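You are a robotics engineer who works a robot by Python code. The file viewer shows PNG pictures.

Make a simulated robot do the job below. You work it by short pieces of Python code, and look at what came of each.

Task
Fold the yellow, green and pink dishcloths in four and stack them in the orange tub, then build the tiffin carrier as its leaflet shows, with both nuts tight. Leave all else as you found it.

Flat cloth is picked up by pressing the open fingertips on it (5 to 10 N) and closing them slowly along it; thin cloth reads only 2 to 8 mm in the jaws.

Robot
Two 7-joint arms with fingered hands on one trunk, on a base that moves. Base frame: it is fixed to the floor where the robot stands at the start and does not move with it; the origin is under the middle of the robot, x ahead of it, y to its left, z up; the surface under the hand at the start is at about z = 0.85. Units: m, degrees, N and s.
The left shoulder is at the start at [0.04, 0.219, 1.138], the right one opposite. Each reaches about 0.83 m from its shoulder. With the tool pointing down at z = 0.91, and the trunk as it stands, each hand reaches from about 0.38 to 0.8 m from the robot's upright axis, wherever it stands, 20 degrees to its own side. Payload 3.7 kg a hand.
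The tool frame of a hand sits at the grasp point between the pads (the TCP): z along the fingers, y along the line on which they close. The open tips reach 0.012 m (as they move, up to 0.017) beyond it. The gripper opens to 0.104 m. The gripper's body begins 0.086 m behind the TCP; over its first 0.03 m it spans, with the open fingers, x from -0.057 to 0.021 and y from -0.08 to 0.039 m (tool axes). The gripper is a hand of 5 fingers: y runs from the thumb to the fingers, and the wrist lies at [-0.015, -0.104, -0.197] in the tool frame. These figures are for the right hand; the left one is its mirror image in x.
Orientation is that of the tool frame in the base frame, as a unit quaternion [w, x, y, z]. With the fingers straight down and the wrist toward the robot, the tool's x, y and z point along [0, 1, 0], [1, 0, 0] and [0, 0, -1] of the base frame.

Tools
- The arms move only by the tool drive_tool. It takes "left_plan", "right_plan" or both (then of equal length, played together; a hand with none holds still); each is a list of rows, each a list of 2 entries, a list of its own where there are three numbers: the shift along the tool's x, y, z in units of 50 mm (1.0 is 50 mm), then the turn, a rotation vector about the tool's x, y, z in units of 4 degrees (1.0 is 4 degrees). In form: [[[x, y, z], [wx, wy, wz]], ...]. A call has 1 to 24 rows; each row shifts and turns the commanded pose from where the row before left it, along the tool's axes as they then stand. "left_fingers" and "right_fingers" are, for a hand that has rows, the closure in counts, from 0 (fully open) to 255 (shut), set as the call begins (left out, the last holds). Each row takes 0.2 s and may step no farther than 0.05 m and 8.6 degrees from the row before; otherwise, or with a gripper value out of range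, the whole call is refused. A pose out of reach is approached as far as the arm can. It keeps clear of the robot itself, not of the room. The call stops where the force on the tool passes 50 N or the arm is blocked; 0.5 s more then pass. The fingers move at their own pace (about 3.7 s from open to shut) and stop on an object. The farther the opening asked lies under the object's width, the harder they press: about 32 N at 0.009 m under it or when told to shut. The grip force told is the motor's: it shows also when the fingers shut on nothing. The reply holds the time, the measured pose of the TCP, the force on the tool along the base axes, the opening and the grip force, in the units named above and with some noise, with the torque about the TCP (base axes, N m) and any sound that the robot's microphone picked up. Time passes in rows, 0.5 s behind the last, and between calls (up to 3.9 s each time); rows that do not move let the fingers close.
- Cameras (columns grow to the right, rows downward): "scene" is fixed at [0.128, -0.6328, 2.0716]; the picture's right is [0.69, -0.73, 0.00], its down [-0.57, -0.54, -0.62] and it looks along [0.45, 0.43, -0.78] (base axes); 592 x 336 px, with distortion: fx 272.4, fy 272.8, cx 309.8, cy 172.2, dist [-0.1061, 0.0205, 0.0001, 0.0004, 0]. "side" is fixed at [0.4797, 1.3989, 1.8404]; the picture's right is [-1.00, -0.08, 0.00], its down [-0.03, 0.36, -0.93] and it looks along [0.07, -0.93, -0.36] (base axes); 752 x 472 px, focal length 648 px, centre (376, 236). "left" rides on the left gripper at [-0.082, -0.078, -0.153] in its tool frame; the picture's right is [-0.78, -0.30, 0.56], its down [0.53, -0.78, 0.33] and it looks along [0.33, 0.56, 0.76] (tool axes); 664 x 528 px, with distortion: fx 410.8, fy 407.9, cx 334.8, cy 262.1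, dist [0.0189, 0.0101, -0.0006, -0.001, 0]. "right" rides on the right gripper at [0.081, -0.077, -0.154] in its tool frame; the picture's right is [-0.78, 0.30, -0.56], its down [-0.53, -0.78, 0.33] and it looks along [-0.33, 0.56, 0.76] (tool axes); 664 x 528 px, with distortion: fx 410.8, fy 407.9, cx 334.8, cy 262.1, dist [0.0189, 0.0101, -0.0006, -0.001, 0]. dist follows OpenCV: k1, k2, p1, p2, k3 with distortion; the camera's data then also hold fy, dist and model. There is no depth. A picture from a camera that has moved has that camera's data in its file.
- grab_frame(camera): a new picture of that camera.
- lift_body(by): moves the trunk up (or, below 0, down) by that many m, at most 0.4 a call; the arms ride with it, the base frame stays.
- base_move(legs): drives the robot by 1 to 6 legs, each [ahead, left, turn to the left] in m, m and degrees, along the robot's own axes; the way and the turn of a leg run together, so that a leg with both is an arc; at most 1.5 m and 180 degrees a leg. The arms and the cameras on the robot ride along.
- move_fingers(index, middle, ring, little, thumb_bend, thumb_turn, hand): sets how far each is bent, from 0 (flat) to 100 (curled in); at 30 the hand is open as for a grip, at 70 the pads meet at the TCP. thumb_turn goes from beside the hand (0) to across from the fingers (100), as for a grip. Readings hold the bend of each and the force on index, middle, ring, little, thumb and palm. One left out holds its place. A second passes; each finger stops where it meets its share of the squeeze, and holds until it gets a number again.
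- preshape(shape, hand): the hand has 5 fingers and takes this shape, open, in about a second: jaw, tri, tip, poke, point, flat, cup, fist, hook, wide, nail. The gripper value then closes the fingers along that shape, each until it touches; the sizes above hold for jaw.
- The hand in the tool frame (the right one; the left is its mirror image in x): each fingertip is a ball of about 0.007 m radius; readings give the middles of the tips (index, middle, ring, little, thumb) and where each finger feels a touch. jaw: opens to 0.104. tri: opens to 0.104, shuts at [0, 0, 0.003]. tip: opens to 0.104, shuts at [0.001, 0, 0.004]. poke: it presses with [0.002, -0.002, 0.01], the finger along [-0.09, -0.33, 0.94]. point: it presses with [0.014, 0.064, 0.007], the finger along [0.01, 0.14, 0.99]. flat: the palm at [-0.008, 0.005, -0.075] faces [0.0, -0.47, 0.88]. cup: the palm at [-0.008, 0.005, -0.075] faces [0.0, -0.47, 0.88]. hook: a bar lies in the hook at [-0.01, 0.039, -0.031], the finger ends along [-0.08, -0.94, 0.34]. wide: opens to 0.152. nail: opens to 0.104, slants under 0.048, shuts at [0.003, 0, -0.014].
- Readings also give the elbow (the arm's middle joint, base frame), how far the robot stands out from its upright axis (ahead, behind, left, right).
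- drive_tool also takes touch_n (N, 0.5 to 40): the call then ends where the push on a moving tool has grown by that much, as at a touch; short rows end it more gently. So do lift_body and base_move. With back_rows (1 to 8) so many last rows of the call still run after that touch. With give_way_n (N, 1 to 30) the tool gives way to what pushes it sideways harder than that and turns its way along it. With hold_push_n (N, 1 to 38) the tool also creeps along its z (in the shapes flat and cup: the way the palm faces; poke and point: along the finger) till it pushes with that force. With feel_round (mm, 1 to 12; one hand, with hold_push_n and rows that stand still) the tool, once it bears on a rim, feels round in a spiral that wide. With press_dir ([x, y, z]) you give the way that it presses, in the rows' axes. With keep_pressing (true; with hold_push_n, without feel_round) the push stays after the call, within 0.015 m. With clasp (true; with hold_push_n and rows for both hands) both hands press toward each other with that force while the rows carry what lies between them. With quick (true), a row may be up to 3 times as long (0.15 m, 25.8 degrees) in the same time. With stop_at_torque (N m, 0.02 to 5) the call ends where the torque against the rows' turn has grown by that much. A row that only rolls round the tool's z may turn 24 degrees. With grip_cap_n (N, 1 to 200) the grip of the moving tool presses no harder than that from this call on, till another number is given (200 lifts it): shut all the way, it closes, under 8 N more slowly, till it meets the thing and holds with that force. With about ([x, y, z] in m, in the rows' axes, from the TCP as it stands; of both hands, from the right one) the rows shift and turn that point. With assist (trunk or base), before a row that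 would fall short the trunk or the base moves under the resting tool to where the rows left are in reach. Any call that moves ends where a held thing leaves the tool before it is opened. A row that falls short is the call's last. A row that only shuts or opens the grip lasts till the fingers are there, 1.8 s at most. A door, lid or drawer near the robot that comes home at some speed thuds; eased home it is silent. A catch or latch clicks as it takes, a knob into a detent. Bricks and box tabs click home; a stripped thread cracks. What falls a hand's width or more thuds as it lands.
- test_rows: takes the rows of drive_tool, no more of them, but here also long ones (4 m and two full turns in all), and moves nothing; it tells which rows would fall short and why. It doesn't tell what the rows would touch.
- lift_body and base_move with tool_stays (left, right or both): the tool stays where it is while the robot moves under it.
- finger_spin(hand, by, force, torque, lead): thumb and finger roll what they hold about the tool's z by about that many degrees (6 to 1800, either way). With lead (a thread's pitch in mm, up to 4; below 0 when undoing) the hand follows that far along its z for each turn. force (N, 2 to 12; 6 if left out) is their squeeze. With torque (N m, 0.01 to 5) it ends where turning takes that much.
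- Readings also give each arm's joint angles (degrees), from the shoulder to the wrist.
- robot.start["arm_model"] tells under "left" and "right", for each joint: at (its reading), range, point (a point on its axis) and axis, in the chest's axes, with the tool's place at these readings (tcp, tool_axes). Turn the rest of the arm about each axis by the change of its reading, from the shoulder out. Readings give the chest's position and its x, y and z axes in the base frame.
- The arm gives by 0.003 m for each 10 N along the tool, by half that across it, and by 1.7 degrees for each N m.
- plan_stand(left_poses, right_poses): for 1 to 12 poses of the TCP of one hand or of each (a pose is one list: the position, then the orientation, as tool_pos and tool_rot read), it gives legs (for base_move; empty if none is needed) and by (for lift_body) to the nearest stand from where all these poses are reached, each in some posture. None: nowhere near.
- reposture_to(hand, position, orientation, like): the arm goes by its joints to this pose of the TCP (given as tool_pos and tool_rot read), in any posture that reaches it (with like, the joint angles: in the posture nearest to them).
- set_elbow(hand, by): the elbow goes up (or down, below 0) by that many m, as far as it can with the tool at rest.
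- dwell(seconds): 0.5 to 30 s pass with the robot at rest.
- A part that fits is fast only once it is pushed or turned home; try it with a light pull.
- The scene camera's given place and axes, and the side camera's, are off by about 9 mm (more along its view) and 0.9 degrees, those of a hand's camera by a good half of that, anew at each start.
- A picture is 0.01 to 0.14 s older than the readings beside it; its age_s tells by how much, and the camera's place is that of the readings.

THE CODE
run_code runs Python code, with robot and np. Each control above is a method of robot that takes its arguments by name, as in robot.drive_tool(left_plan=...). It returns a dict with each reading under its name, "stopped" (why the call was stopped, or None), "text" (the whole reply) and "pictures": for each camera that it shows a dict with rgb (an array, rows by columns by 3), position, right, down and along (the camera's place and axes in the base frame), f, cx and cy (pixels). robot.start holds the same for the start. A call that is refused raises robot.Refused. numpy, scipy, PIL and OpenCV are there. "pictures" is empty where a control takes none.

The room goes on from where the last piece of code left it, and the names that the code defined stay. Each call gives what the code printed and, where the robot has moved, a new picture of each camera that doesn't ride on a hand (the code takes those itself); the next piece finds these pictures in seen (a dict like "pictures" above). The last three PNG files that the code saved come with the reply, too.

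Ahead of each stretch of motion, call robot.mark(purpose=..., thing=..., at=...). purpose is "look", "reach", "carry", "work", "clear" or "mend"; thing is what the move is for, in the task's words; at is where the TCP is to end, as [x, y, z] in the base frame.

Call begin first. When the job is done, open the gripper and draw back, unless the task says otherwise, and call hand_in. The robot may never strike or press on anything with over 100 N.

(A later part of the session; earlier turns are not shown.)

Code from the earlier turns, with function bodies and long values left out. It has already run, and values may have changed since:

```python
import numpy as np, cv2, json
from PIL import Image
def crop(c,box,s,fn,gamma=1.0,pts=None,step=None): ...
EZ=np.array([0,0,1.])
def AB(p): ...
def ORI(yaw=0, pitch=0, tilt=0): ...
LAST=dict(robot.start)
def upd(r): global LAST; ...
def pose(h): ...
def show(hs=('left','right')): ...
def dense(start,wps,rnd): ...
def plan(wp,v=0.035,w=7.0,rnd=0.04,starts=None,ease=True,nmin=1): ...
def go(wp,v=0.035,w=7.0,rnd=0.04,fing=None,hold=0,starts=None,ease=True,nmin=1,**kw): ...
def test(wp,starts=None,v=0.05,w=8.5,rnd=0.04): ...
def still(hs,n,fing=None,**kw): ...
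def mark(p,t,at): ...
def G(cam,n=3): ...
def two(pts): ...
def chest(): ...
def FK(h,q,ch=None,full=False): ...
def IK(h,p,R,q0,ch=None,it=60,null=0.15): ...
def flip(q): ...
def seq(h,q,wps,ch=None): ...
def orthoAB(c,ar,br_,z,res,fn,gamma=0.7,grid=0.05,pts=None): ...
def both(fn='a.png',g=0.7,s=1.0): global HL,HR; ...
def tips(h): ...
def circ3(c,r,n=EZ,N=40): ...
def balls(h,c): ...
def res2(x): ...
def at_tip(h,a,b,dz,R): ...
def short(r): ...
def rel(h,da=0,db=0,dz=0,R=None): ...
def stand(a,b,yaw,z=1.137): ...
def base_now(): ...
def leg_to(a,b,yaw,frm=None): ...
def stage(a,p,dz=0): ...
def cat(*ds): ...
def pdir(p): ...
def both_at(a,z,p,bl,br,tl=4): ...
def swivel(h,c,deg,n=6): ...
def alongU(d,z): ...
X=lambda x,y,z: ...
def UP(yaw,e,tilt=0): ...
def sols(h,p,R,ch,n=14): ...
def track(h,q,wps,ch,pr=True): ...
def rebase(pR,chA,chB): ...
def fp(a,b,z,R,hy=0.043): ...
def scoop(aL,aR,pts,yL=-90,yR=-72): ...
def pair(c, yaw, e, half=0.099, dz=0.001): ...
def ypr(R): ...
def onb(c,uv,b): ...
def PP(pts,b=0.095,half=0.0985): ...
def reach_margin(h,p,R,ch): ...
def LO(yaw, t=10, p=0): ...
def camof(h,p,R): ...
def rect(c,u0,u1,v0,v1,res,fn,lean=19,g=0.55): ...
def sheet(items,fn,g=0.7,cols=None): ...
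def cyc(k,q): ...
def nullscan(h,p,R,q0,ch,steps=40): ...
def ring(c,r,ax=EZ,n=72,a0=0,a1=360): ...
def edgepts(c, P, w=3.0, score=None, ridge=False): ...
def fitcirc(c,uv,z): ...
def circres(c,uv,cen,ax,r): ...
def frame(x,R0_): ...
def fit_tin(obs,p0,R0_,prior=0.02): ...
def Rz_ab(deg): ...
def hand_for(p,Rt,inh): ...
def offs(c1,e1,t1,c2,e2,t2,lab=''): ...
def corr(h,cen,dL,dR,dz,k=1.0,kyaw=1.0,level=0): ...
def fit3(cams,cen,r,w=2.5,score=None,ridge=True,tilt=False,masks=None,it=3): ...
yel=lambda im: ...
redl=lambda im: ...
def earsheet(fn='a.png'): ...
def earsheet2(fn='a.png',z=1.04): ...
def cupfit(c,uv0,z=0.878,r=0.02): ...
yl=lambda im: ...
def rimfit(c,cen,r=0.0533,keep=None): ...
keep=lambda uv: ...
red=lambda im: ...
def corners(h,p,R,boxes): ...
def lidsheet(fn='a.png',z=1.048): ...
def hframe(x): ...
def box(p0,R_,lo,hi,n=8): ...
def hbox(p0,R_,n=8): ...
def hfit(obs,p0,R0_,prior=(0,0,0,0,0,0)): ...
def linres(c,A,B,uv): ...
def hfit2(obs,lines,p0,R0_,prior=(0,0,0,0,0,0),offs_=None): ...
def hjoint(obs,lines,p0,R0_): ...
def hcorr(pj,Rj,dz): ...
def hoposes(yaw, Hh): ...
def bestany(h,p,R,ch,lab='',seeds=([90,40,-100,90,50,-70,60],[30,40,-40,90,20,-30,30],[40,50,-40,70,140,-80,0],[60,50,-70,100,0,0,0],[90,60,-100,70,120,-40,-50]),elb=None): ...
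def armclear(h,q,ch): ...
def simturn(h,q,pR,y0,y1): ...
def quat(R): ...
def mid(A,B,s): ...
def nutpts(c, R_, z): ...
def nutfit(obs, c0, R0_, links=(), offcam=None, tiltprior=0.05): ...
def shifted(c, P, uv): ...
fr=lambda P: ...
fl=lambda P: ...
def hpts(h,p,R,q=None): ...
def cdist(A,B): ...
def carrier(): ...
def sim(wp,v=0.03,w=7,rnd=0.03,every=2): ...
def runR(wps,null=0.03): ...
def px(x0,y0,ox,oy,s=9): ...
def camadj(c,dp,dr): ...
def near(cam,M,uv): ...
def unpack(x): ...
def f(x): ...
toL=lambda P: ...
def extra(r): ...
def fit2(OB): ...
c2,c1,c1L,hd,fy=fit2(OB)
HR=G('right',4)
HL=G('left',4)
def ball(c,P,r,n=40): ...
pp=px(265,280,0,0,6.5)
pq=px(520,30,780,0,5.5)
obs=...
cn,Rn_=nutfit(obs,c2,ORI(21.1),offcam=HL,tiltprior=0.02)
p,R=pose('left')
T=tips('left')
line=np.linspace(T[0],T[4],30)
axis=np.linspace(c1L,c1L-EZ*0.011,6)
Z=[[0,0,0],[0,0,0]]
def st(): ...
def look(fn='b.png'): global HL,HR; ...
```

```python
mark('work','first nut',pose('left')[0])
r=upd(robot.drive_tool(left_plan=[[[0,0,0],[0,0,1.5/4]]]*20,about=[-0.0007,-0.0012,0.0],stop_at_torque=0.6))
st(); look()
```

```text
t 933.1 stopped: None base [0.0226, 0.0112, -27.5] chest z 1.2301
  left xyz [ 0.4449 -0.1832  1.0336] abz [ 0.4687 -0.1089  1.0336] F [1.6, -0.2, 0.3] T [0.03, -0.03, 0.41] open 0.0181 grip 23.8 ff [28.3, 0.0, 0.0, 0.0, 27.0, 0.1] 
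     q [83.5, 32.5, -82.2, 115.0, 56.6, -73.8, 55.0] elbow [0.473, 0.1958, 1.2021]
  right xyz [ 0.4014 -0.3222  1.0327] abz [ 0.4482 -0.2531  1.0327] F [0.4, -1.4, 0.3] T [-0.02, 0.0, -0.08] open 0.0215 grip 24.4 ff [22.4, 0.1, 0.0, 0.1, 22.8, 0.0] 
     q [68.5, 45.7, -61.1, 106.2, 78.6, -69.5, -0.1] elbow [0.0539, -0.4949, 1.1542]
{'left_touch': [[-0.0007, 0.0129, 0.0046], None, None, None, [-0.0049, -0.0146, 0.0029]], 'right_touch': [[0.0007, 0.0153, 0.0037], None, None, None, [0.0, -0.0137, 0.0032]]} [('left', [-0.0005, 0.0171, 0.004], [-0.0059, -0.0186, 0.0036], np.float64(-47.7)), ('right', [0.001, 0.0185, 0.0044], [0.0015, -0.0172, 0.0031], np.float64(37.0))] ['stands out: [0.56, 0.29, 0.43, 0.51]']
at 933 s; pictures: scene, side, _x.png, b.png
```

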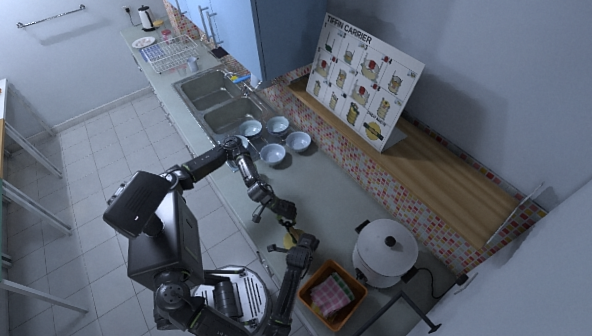

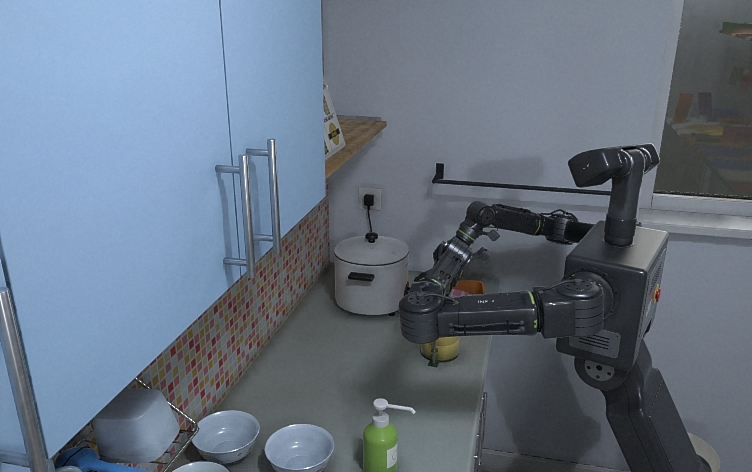

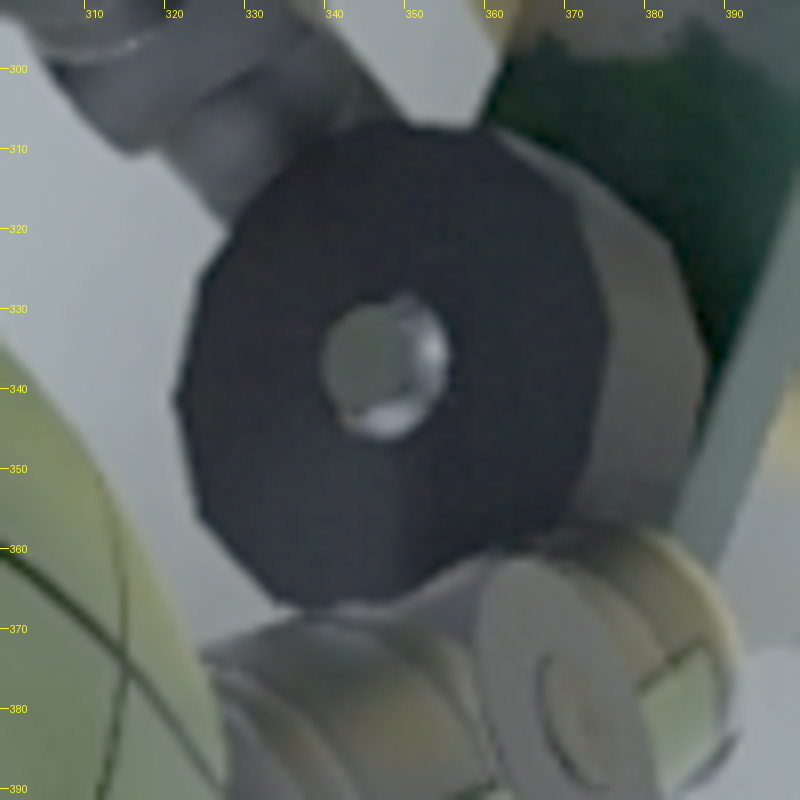

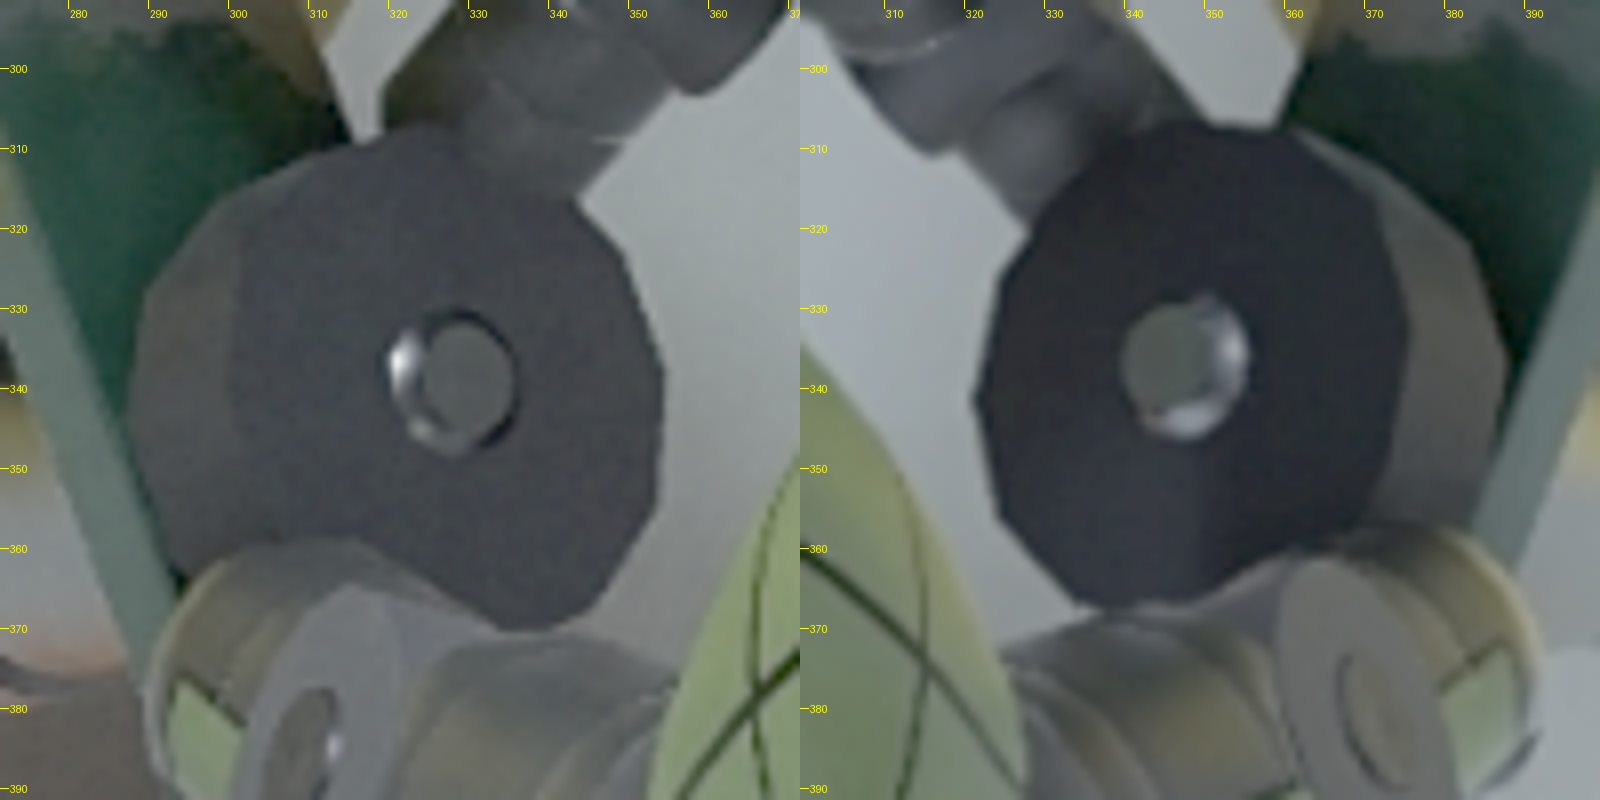

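```python
HRa=HR
mark('work','second nut',pose('right')[0])
r=upd(robot.drive_tool(right_plan=[[[0,0,0],[0,0,1.75/4]]]*24,about=[0.0003,0.0,0.0],stop_at_torque=0.42))
st(); look(); Image.fromarray(np.hstack([HL['rgb'],HR['rgb']])).save('a.png')
```

```text
t 938.0 stopped: stopped in row 17 (right hand): the torque grew by the amount asked; the commanded pose is now the measured one base [0.0226, 0.0112, -27.5] chest z 1.2303
  left xyz [ 0.4465 -0.1841  1.0336] abz [ 0.4704 -0.1095  1.0336] F [2.2, -1.6, 0.6] T [0.03, -0.09, 0.44] open 0.0177 grip 23.8 ff [28.8, 0.0, 0.0, 0.0, 26.0, 0.1] 
     q [83.5, 32.2, -82.3, 114.7, 56.0, -74.2, 55.9] elbow [0.4731, 0.195, 1.2018]
  right xyz [ 0.4003 -0.3214  1.0333] abz [ 0.447  -0.2525  1.0333] F [-3.0, 1.1, 0.6] T [0.01, 0.07, 0.39] open 0.0194 grip 23.7 ff [24.5, 0.0, 0.0, 0.0, 27.5, 0.0] 
     q [68.2, 44.8, -62.3, 114.2, 60.1, -76.0, 33.5] elbow [0.0578, -0.4932, 1.151]
{'left_touch': [[-0.0013, 0.0141, 0.0047], None, None, None, [-0.0006, -0.0154, 0.0038]], 'right_touch': [[-0.0009, 0.0131, 0.0036], None, None, None, [-0.0012, -0.0142, 0.0033]]} [('left', [0.0, 0.0172, 0.0047], [-0.0009, -0.019, 0.0035], np.float64(-46.6)), ('right', [-0.0002, 0.0171, 0.0026], [-0.0018, -0.0184, 0.0027], np.float64(12.2))] ['stands out: [0.54, 0.29, 0.43, 0.5]', 'stopped in row 17 (right hand): the torque grew by the amount asked; the commanded pose is now the measured one']
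at 938 s; pictures: scene, side, _x.png, b.png, a.png
```

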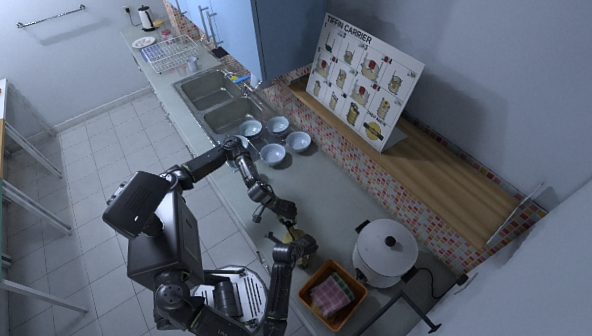

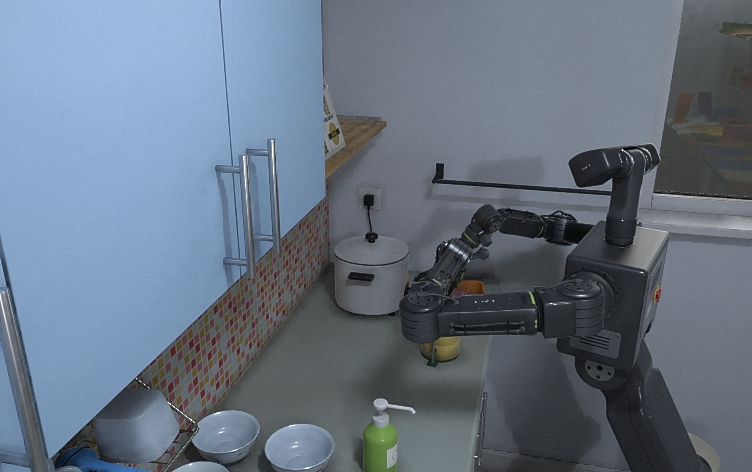

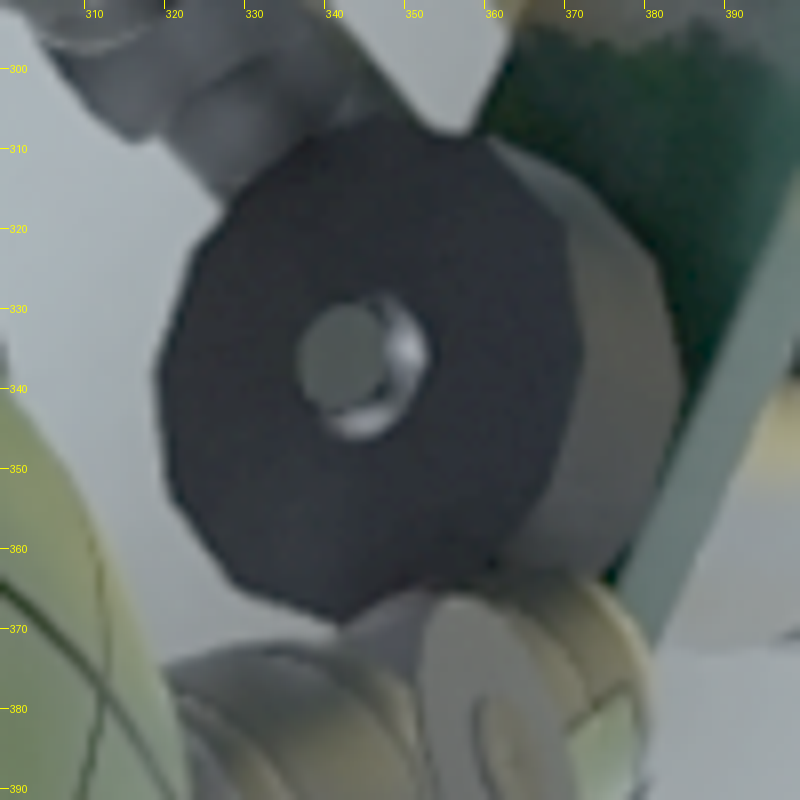

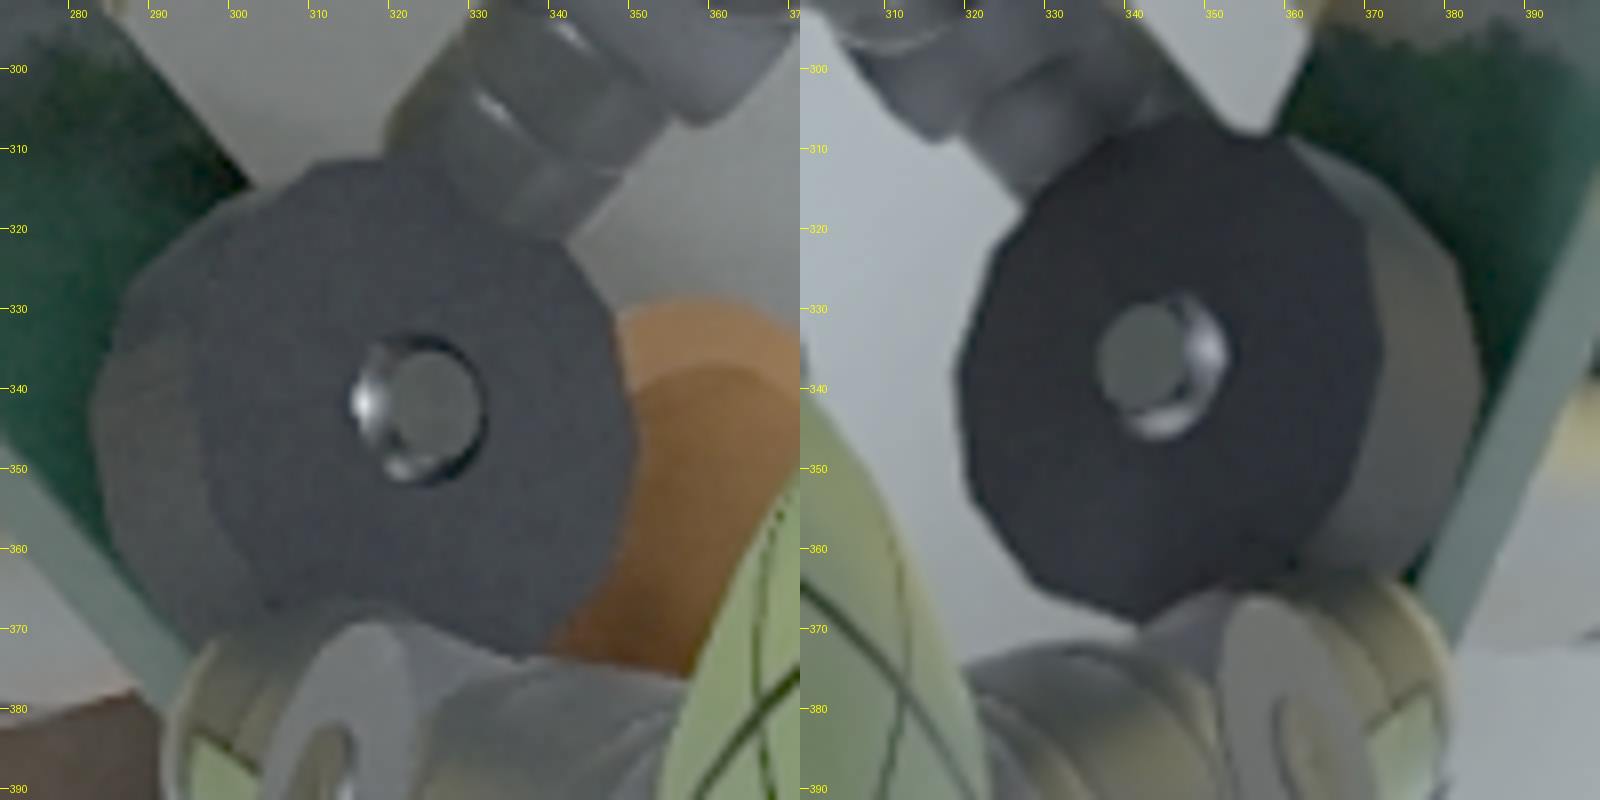

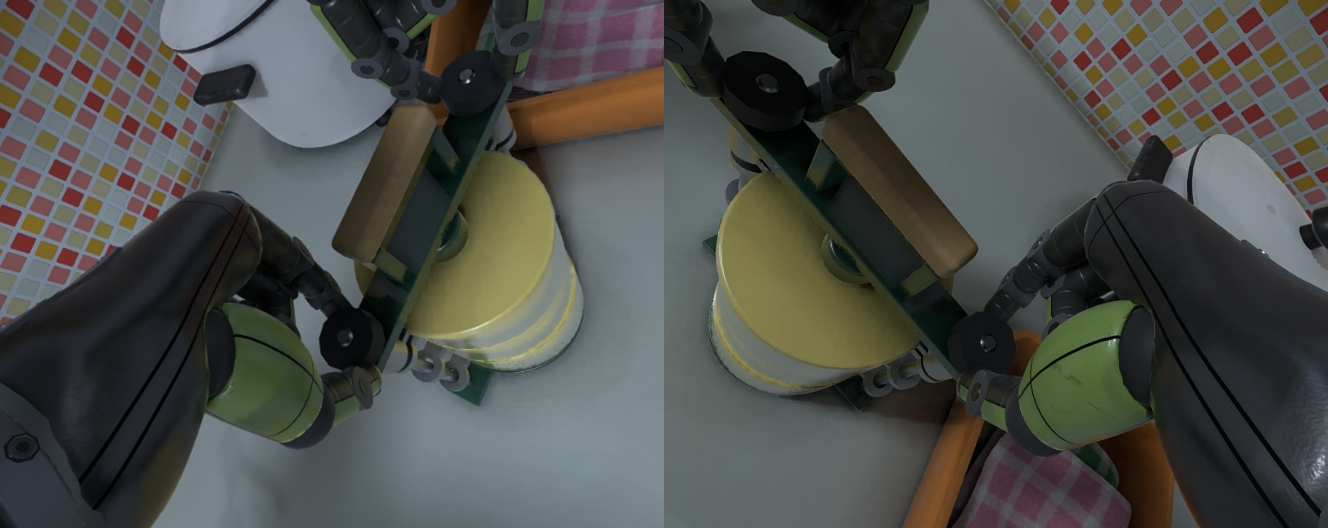

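```python
HR=G('right',8);HL=G('left',8)
sheet([(HR,(322,342),50,8),(HL,(472,80),50,8),(HR,(100,90),50,8),(HL,(350,342),50,8)],'b.png',g=0.45,cols=2)
```

```text
at 938 s; pictures: _x.png, b.png
```

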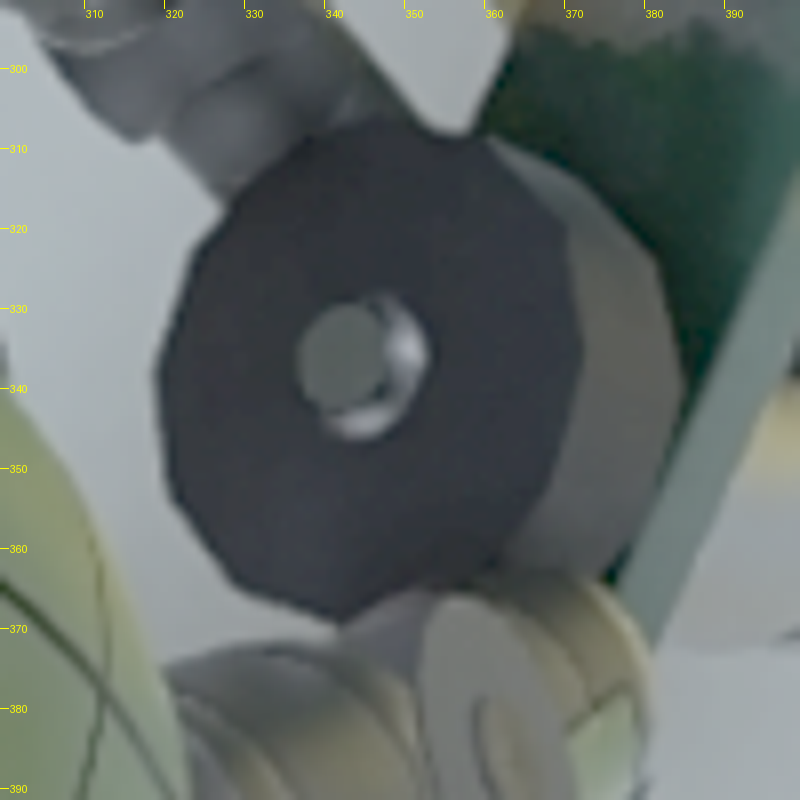

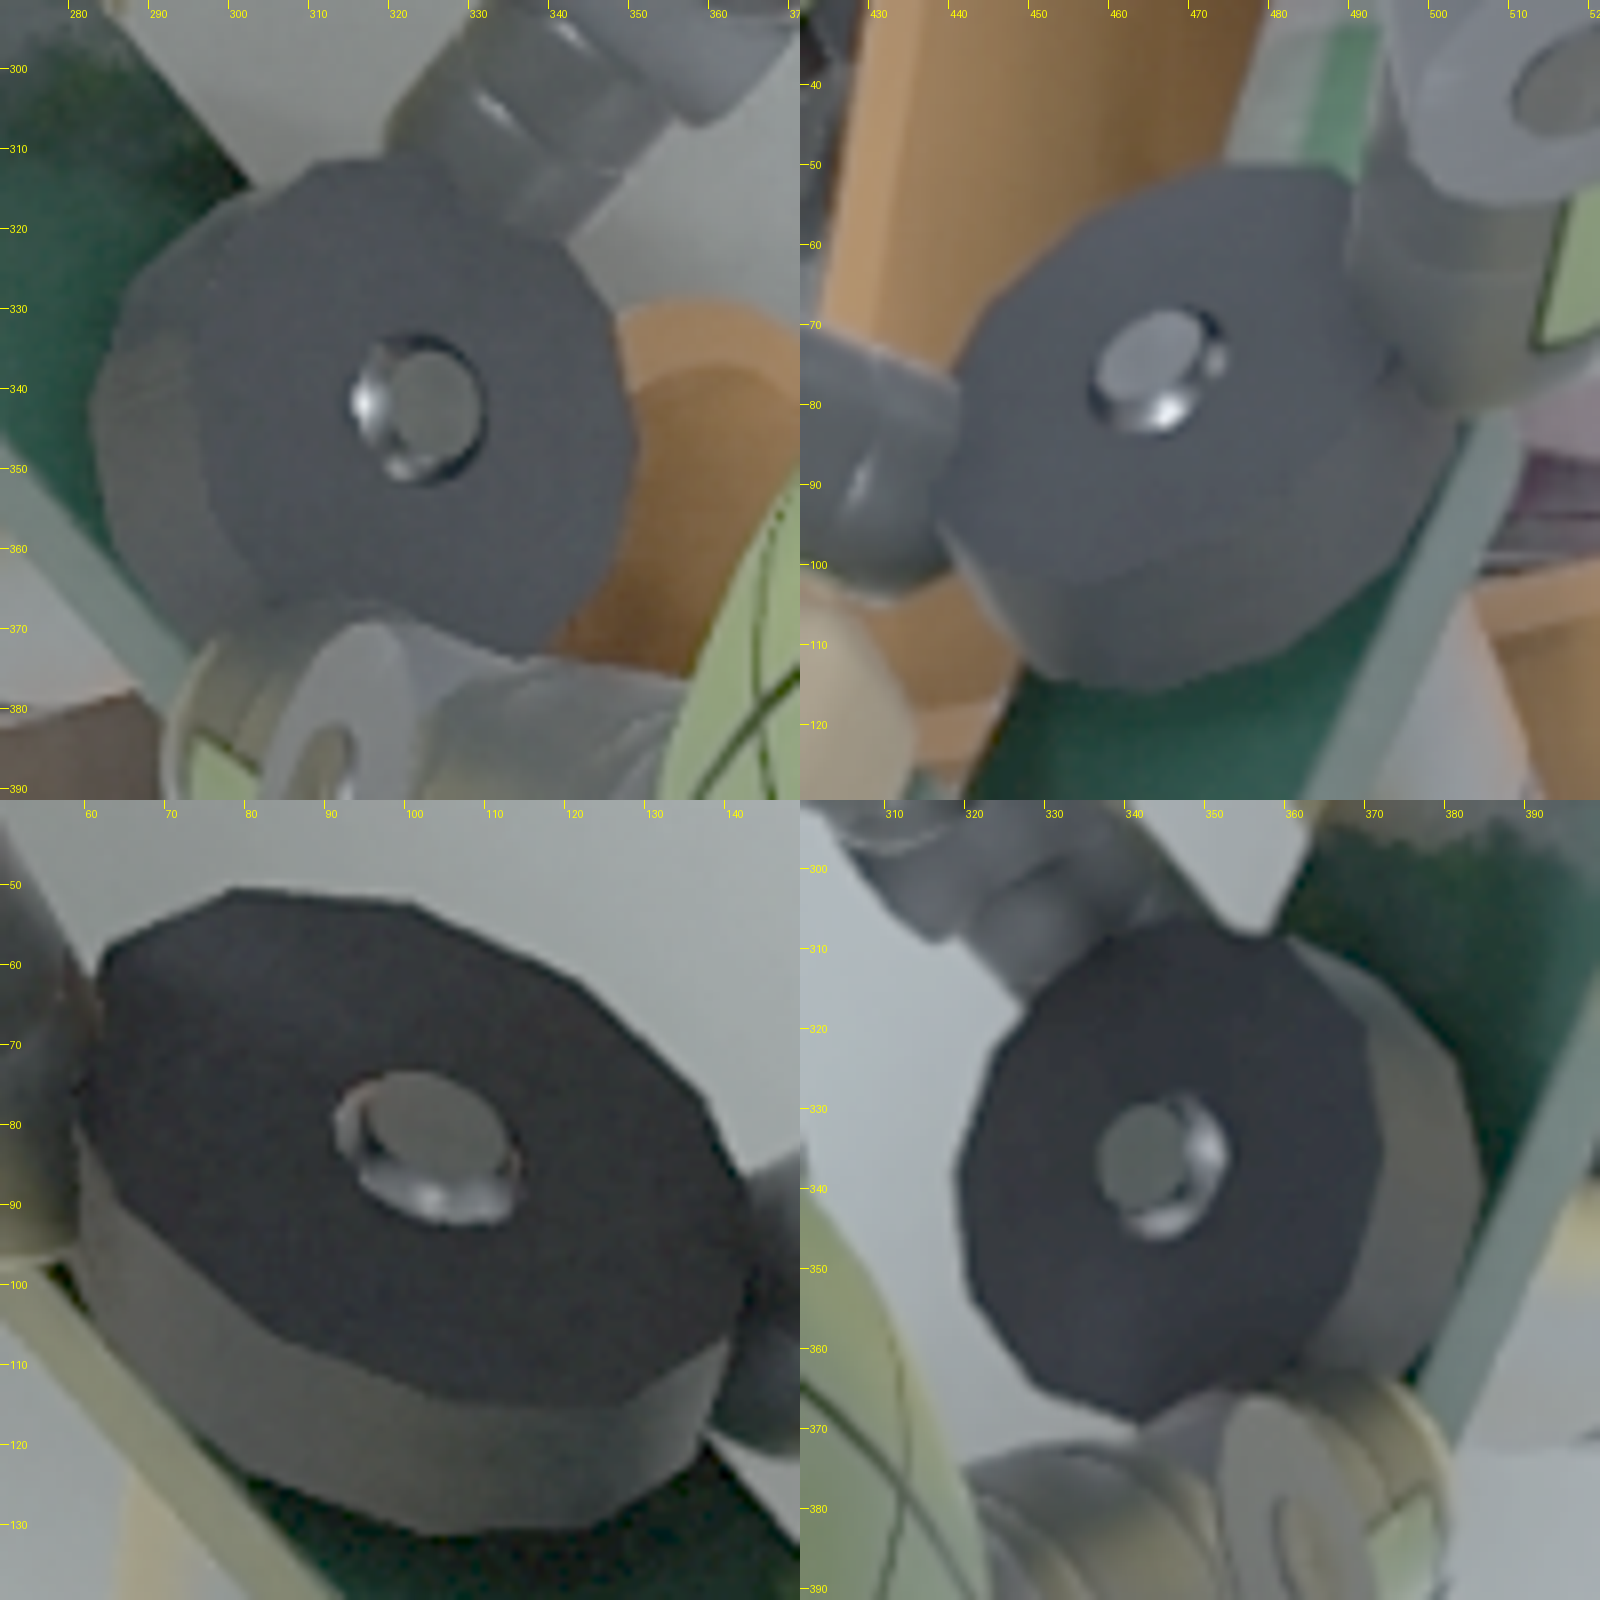

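```python
p1=px(272,292,0,0,8);p2=px(422,30,800,0,8);p3=px(50,40,0,800,8);p4=px(300,292,800,800,8)
OB=dict(tR_R=p1([(433,405)]),tR_L=p2([(1150,354)]),tL_R=p3([(436,1126)]),tL_L=p4([(1141,1156)]),
 c2_R=p1([(318,160),(617,318),(639,445),(618,565),(210,510),(192,370)]),
 c2_L=p2([(1225,165),(1095,212),(990,302),(932,515),(1335,170)]),
 c1_R=p3([(105,948),(235,888),(412,903),(580,982),(703,1100),(730,1335),(628,1402),(455,1402),(272,1335),(122,1205)]),
 c1_L=p4([(1285,938),(1362,1020),(1384,1152),(1352,1283),(1140,1425),(1035,1388),(968,1297),(953,1180),(992,1055)]))
c2,c1,c1L,hd,fy=fit2(OB)
```

```text
rms 0.36 c2 [ 0.4434 -0.2513  1.0357] c1 [ 0.4632 -0.1137  1.035 ] c1L [ 0.4699 -0.1111  1.035 ] proud mm R 1.48 L 1.78 dist 0.1388 heading -98.2 flat yaws R 16.5 L 2.6 rel. bar R 24.8 L 10.8
at 938 s; pictures: none, as the robot has not moved
```

```python
mark('work','first nut',pose('left')[0])
r=upd(robot.drive_tool(left_plan=[Z]*2+[[[0,0,0],[0,0,1.0/4]]]*9+[Z],right_plan=[[[0,0,0],[0,0,-1.0/4]]]*7+[Z]*5,left_fingers=255,right_fingers=255,grip_cap_n=34))
st(); look(); Image.fromarray(np.hstack([HL['rgb'],HR['rgb']])).save('a.png'); print([l for l in r['text'].split('\n') if 'sound' in l.lower() or 'heard' in l.lower()])
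```

```text
t 940.6 stopped: None base [0.0226, 0.0112, -27.5] chest z 1.2303
  left xyz [ 0.4472 -0.1834  1.0331] abz [ 0.471  -0.1087  1.0331] F [3.7, 0.6, 0.3] T [-0.12, -0.16, 0.45] open 0.0207 grip 32.0 ff [30.7, 0.0, 0.0, 0.0, 27.6, 0.0] 
     q [83.1, 34.0, -81.8, 113.4, 60.5, -68.9, 44.7] elbow [0.4731, 0.2049, 1.201]
  right xyz [ 0.3997 -0.3219  1.0332] abz [ 0.4465 -0.2531  1.0332] F [-5.5, 0.9, 0.5] T [0.0, 0.1, 0.34] open 0.0182 grip 31.7 ff [27.2, 0.0, 0.0, 0.0, 32.5, 0.1] 
     q [68.0, 45.5, -61.7, 112.4, 64.9, -73.3, 24.4] elbow [0.0552, -0.494, 1.1519]
{'left_touch': [[0.0003, 0.0169, 0.0055], None, None, None, [0.0031, -0.0119, 0.0016]], 'right_touch': [[0.0002, 0.0126, 0.0023], None, None, None, [0.0035, -0.0147, 0.0028]]} [('left', [-0.0003, 0.0202, 0.0045], [0.0021, -0.016, 0.0024], np.float64(-55.4)), ('right', [-0.0002, 0.0158, 0.0032], [0.0033, -0.0194, 0.003], np.float64(19.3))] ['trunk travel left (down, up): [-0.468, 0.004]', 'stands out: [0.55, 0.29, 0.44, 0.51]']
[]
at 941 s; pictures: scene, side, _x.png, b.png, a.png
```

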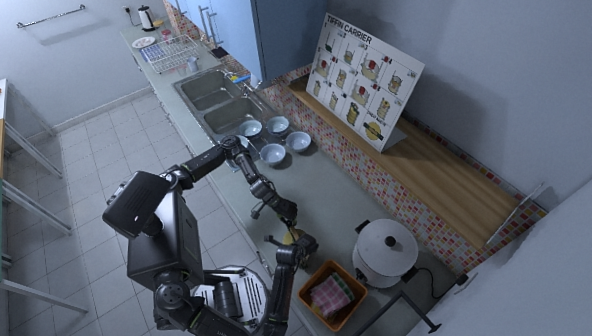

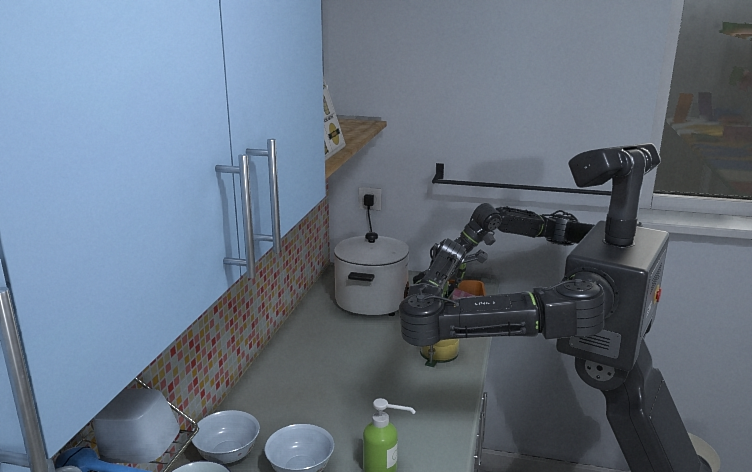

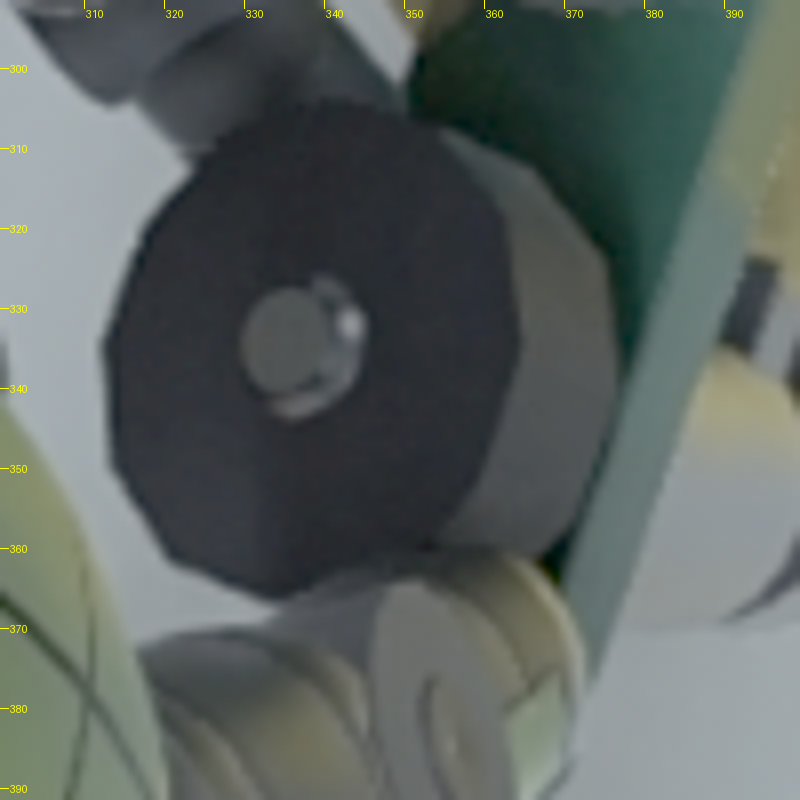

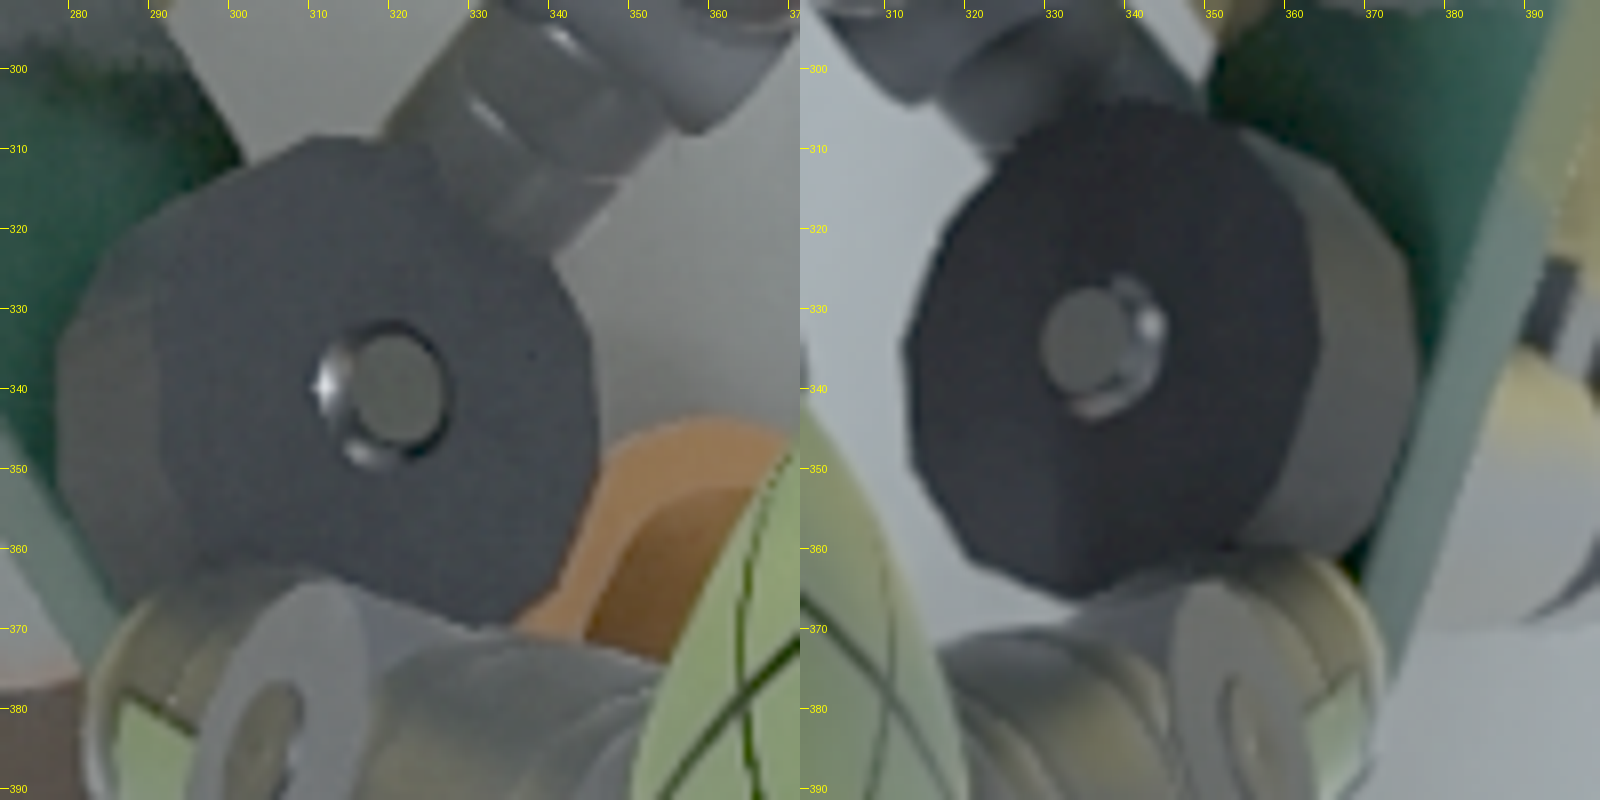

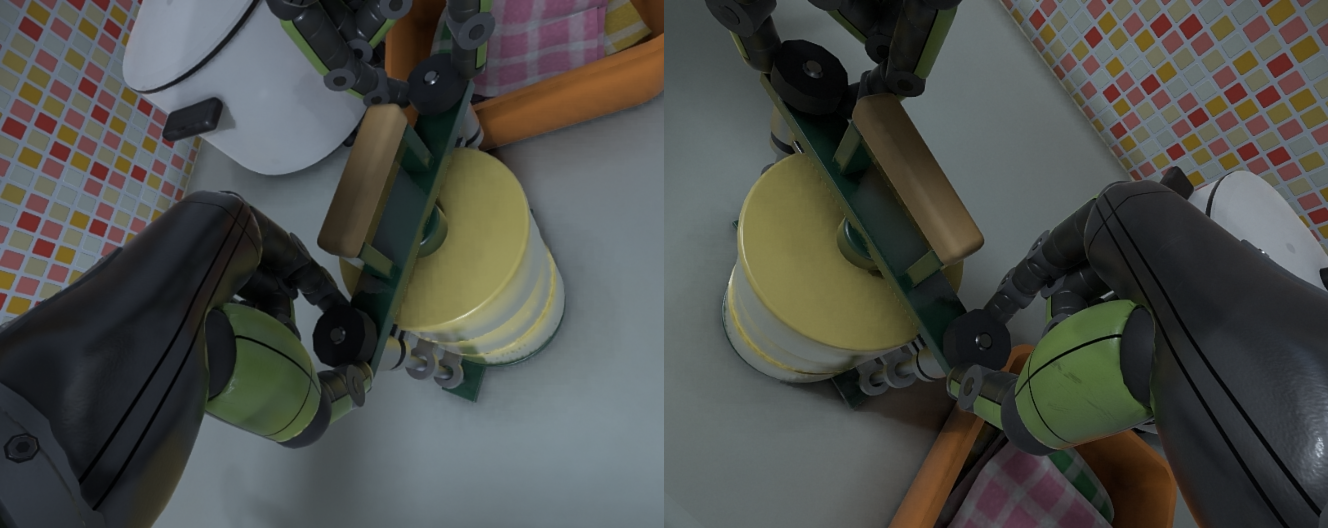

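```python
HR=G('right',8);HL=G('left',8)
sheet([(HR,(322,342),50,8),(HL,(436,84),50,8),(HR,(145,76),50,8),(HL,(350,342),50,8)],'b.png',g=0.45,cols=2)
```

```text
at 941 s; pictures: _x.png, b.png
```

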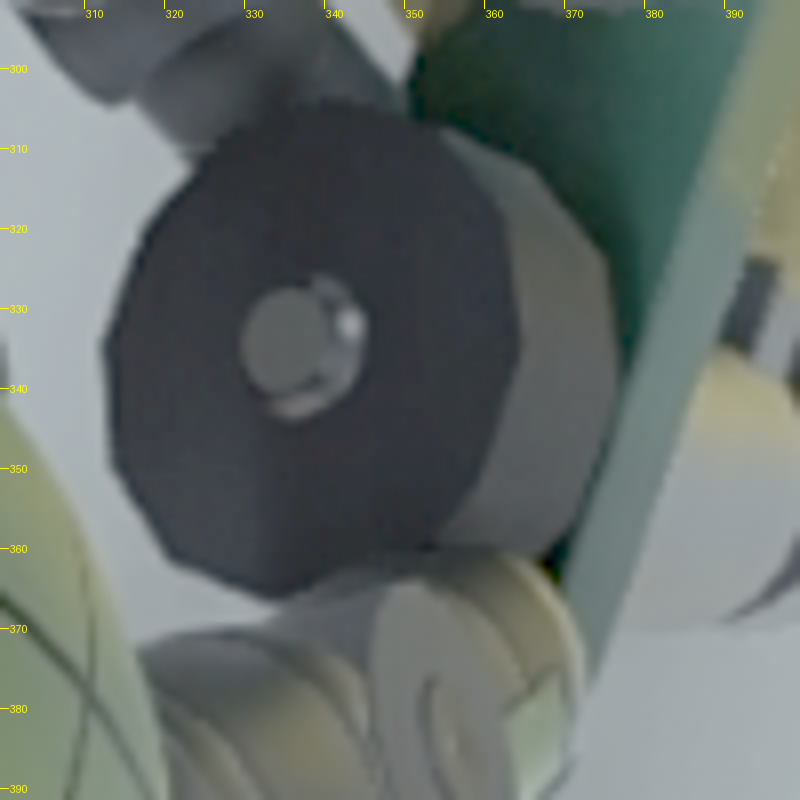

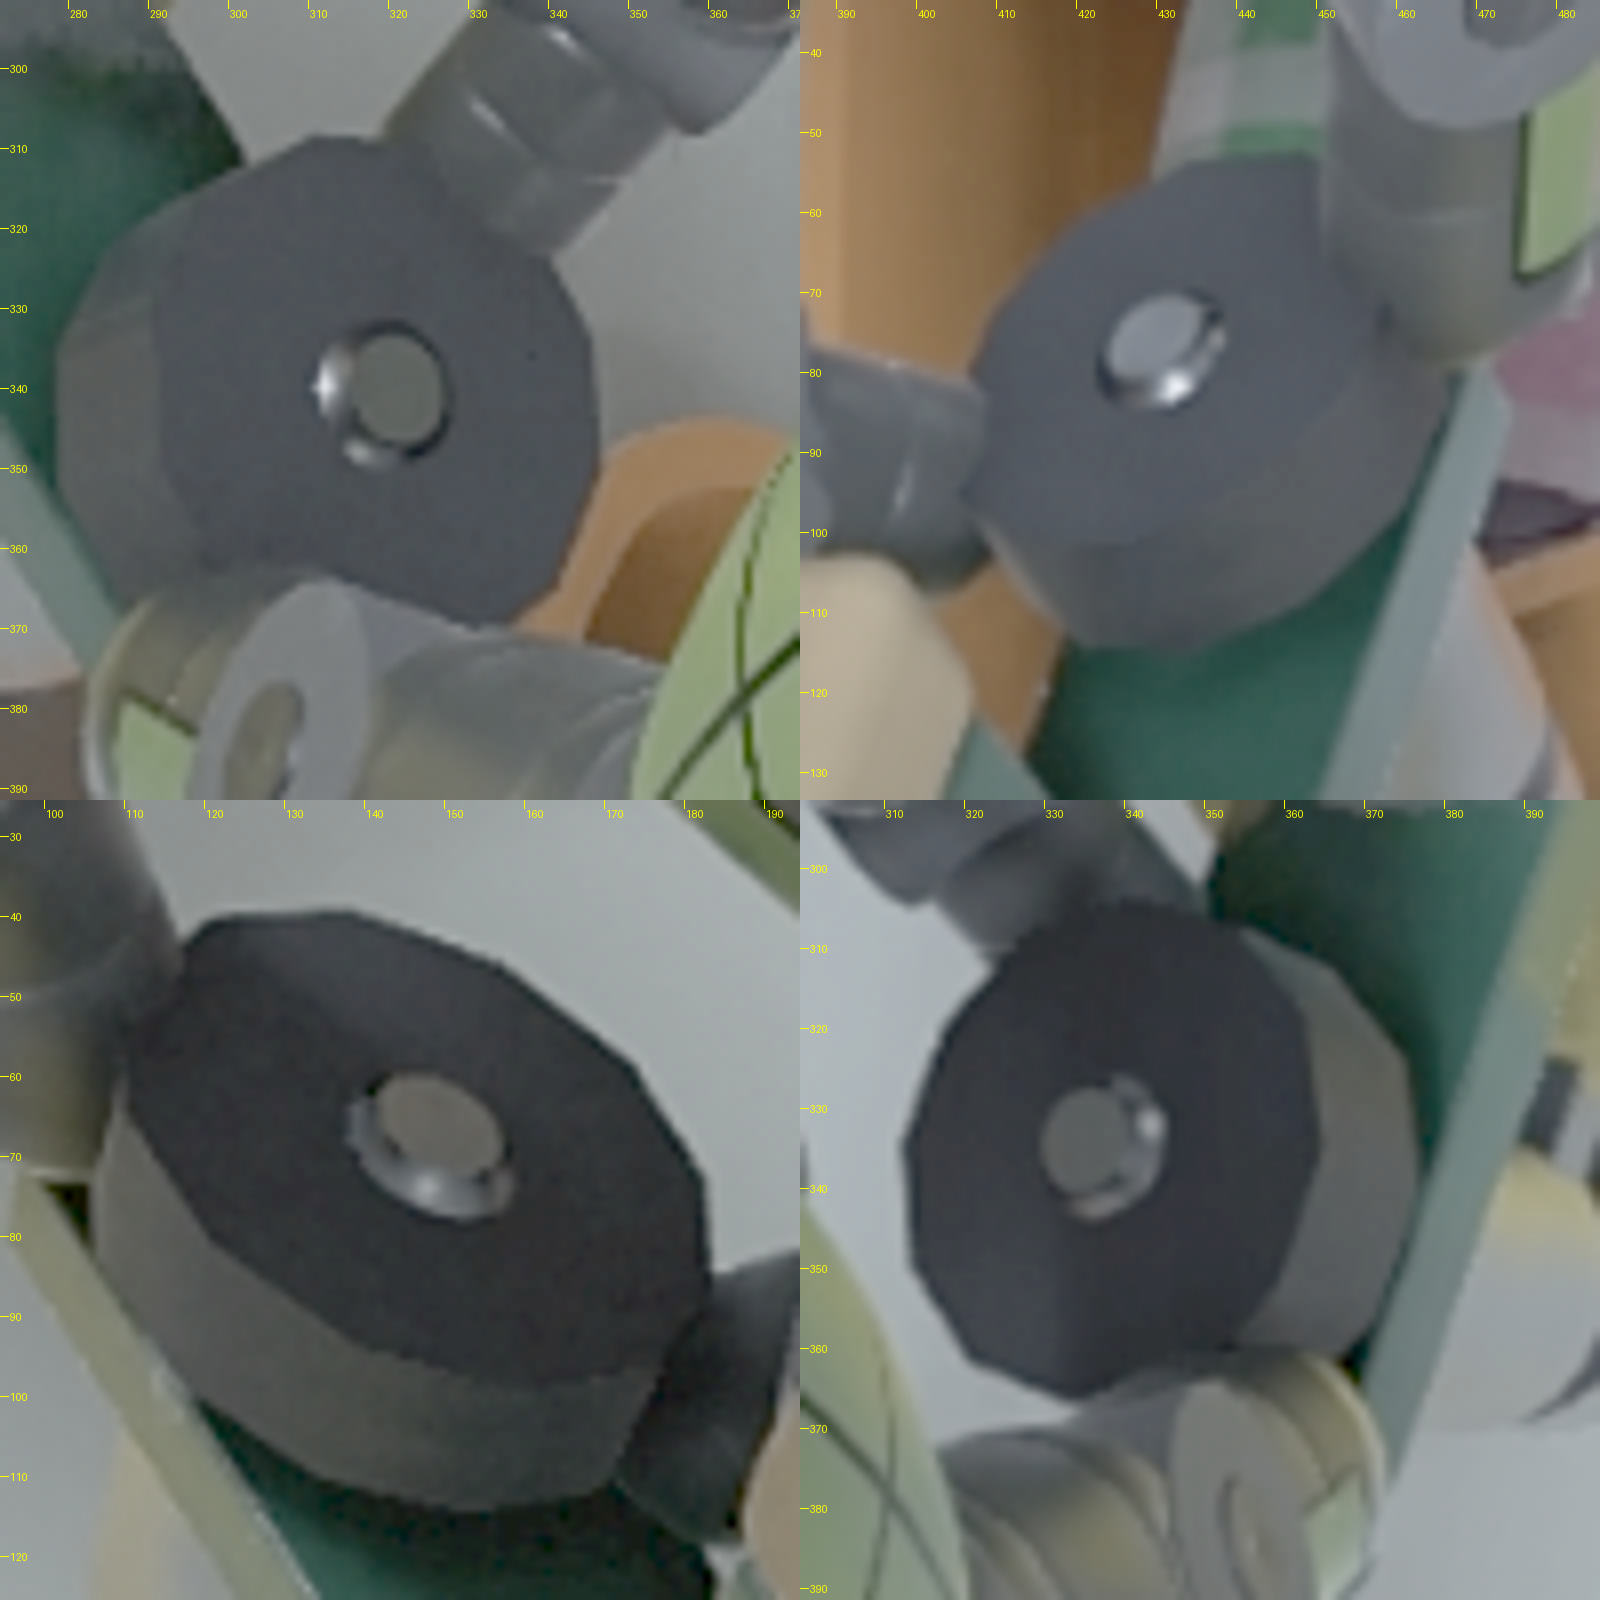

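```python
p1=px(272,292,0,0,8);p2=px(386,34,800,0,8);p3=px(95,26,0,800,8);p4=px(300,292,800,800,8)
OB=dict(tR_R=p1([(397,389)]),tR_L=p2([(1157,336)]),tL_R=p3([(441,1125)]),tL_L=p4([(1087,1141)]),
 c2_R=p1([(312,137),(591,342),(601,470),(558,582),(160,450),(152,310)]),
 c2_L=p2([(1200,160),(1085,208),(995,305),(965,500),(1305,155)]),
 c1_R=p3([(212,920),(350,910),(502,963),(635,1063),(705,1182),(712,1295),(665,1365),(530,1388),(360,1345),(212,1240),(125,1110)]),
 c1_L=p4([(1238,925),(1305,1018),(1322,1152),(1285,1285),(1075,1402),(968,1360),(912,1265),(902,1148),(942,1025)]))
c2,c1,c1L,hd,fy=fit2(OB)
import glob,os; print(sorted(glob.glob('*.png'),key=os.path.getmtime))
```

```text
rms 0.45 c2 [ 0.4423 -0.2502  1.0349] c1 [ 0.4674 -0.1134  1.0352] c1L [ 0.4737 -0.1107  1.0355] proud mm R 1.22 L 1.68 dist 0.1392 heading -100.4 flat yaws R 14.7 L 20.5 rel. bar R 25.1 L 0.9
['leaf.png', 'a0.png', 's0.png', 'd0.png', 'r0.png', 'o.png', 's.png', 'r3.png', 'r2.png', 'n.png', 'r.png', 'd.png', 'l.png', 'c.png', 'a.png', 'b.png']
at 941 s; pictures: none, as the robot has not moved
```

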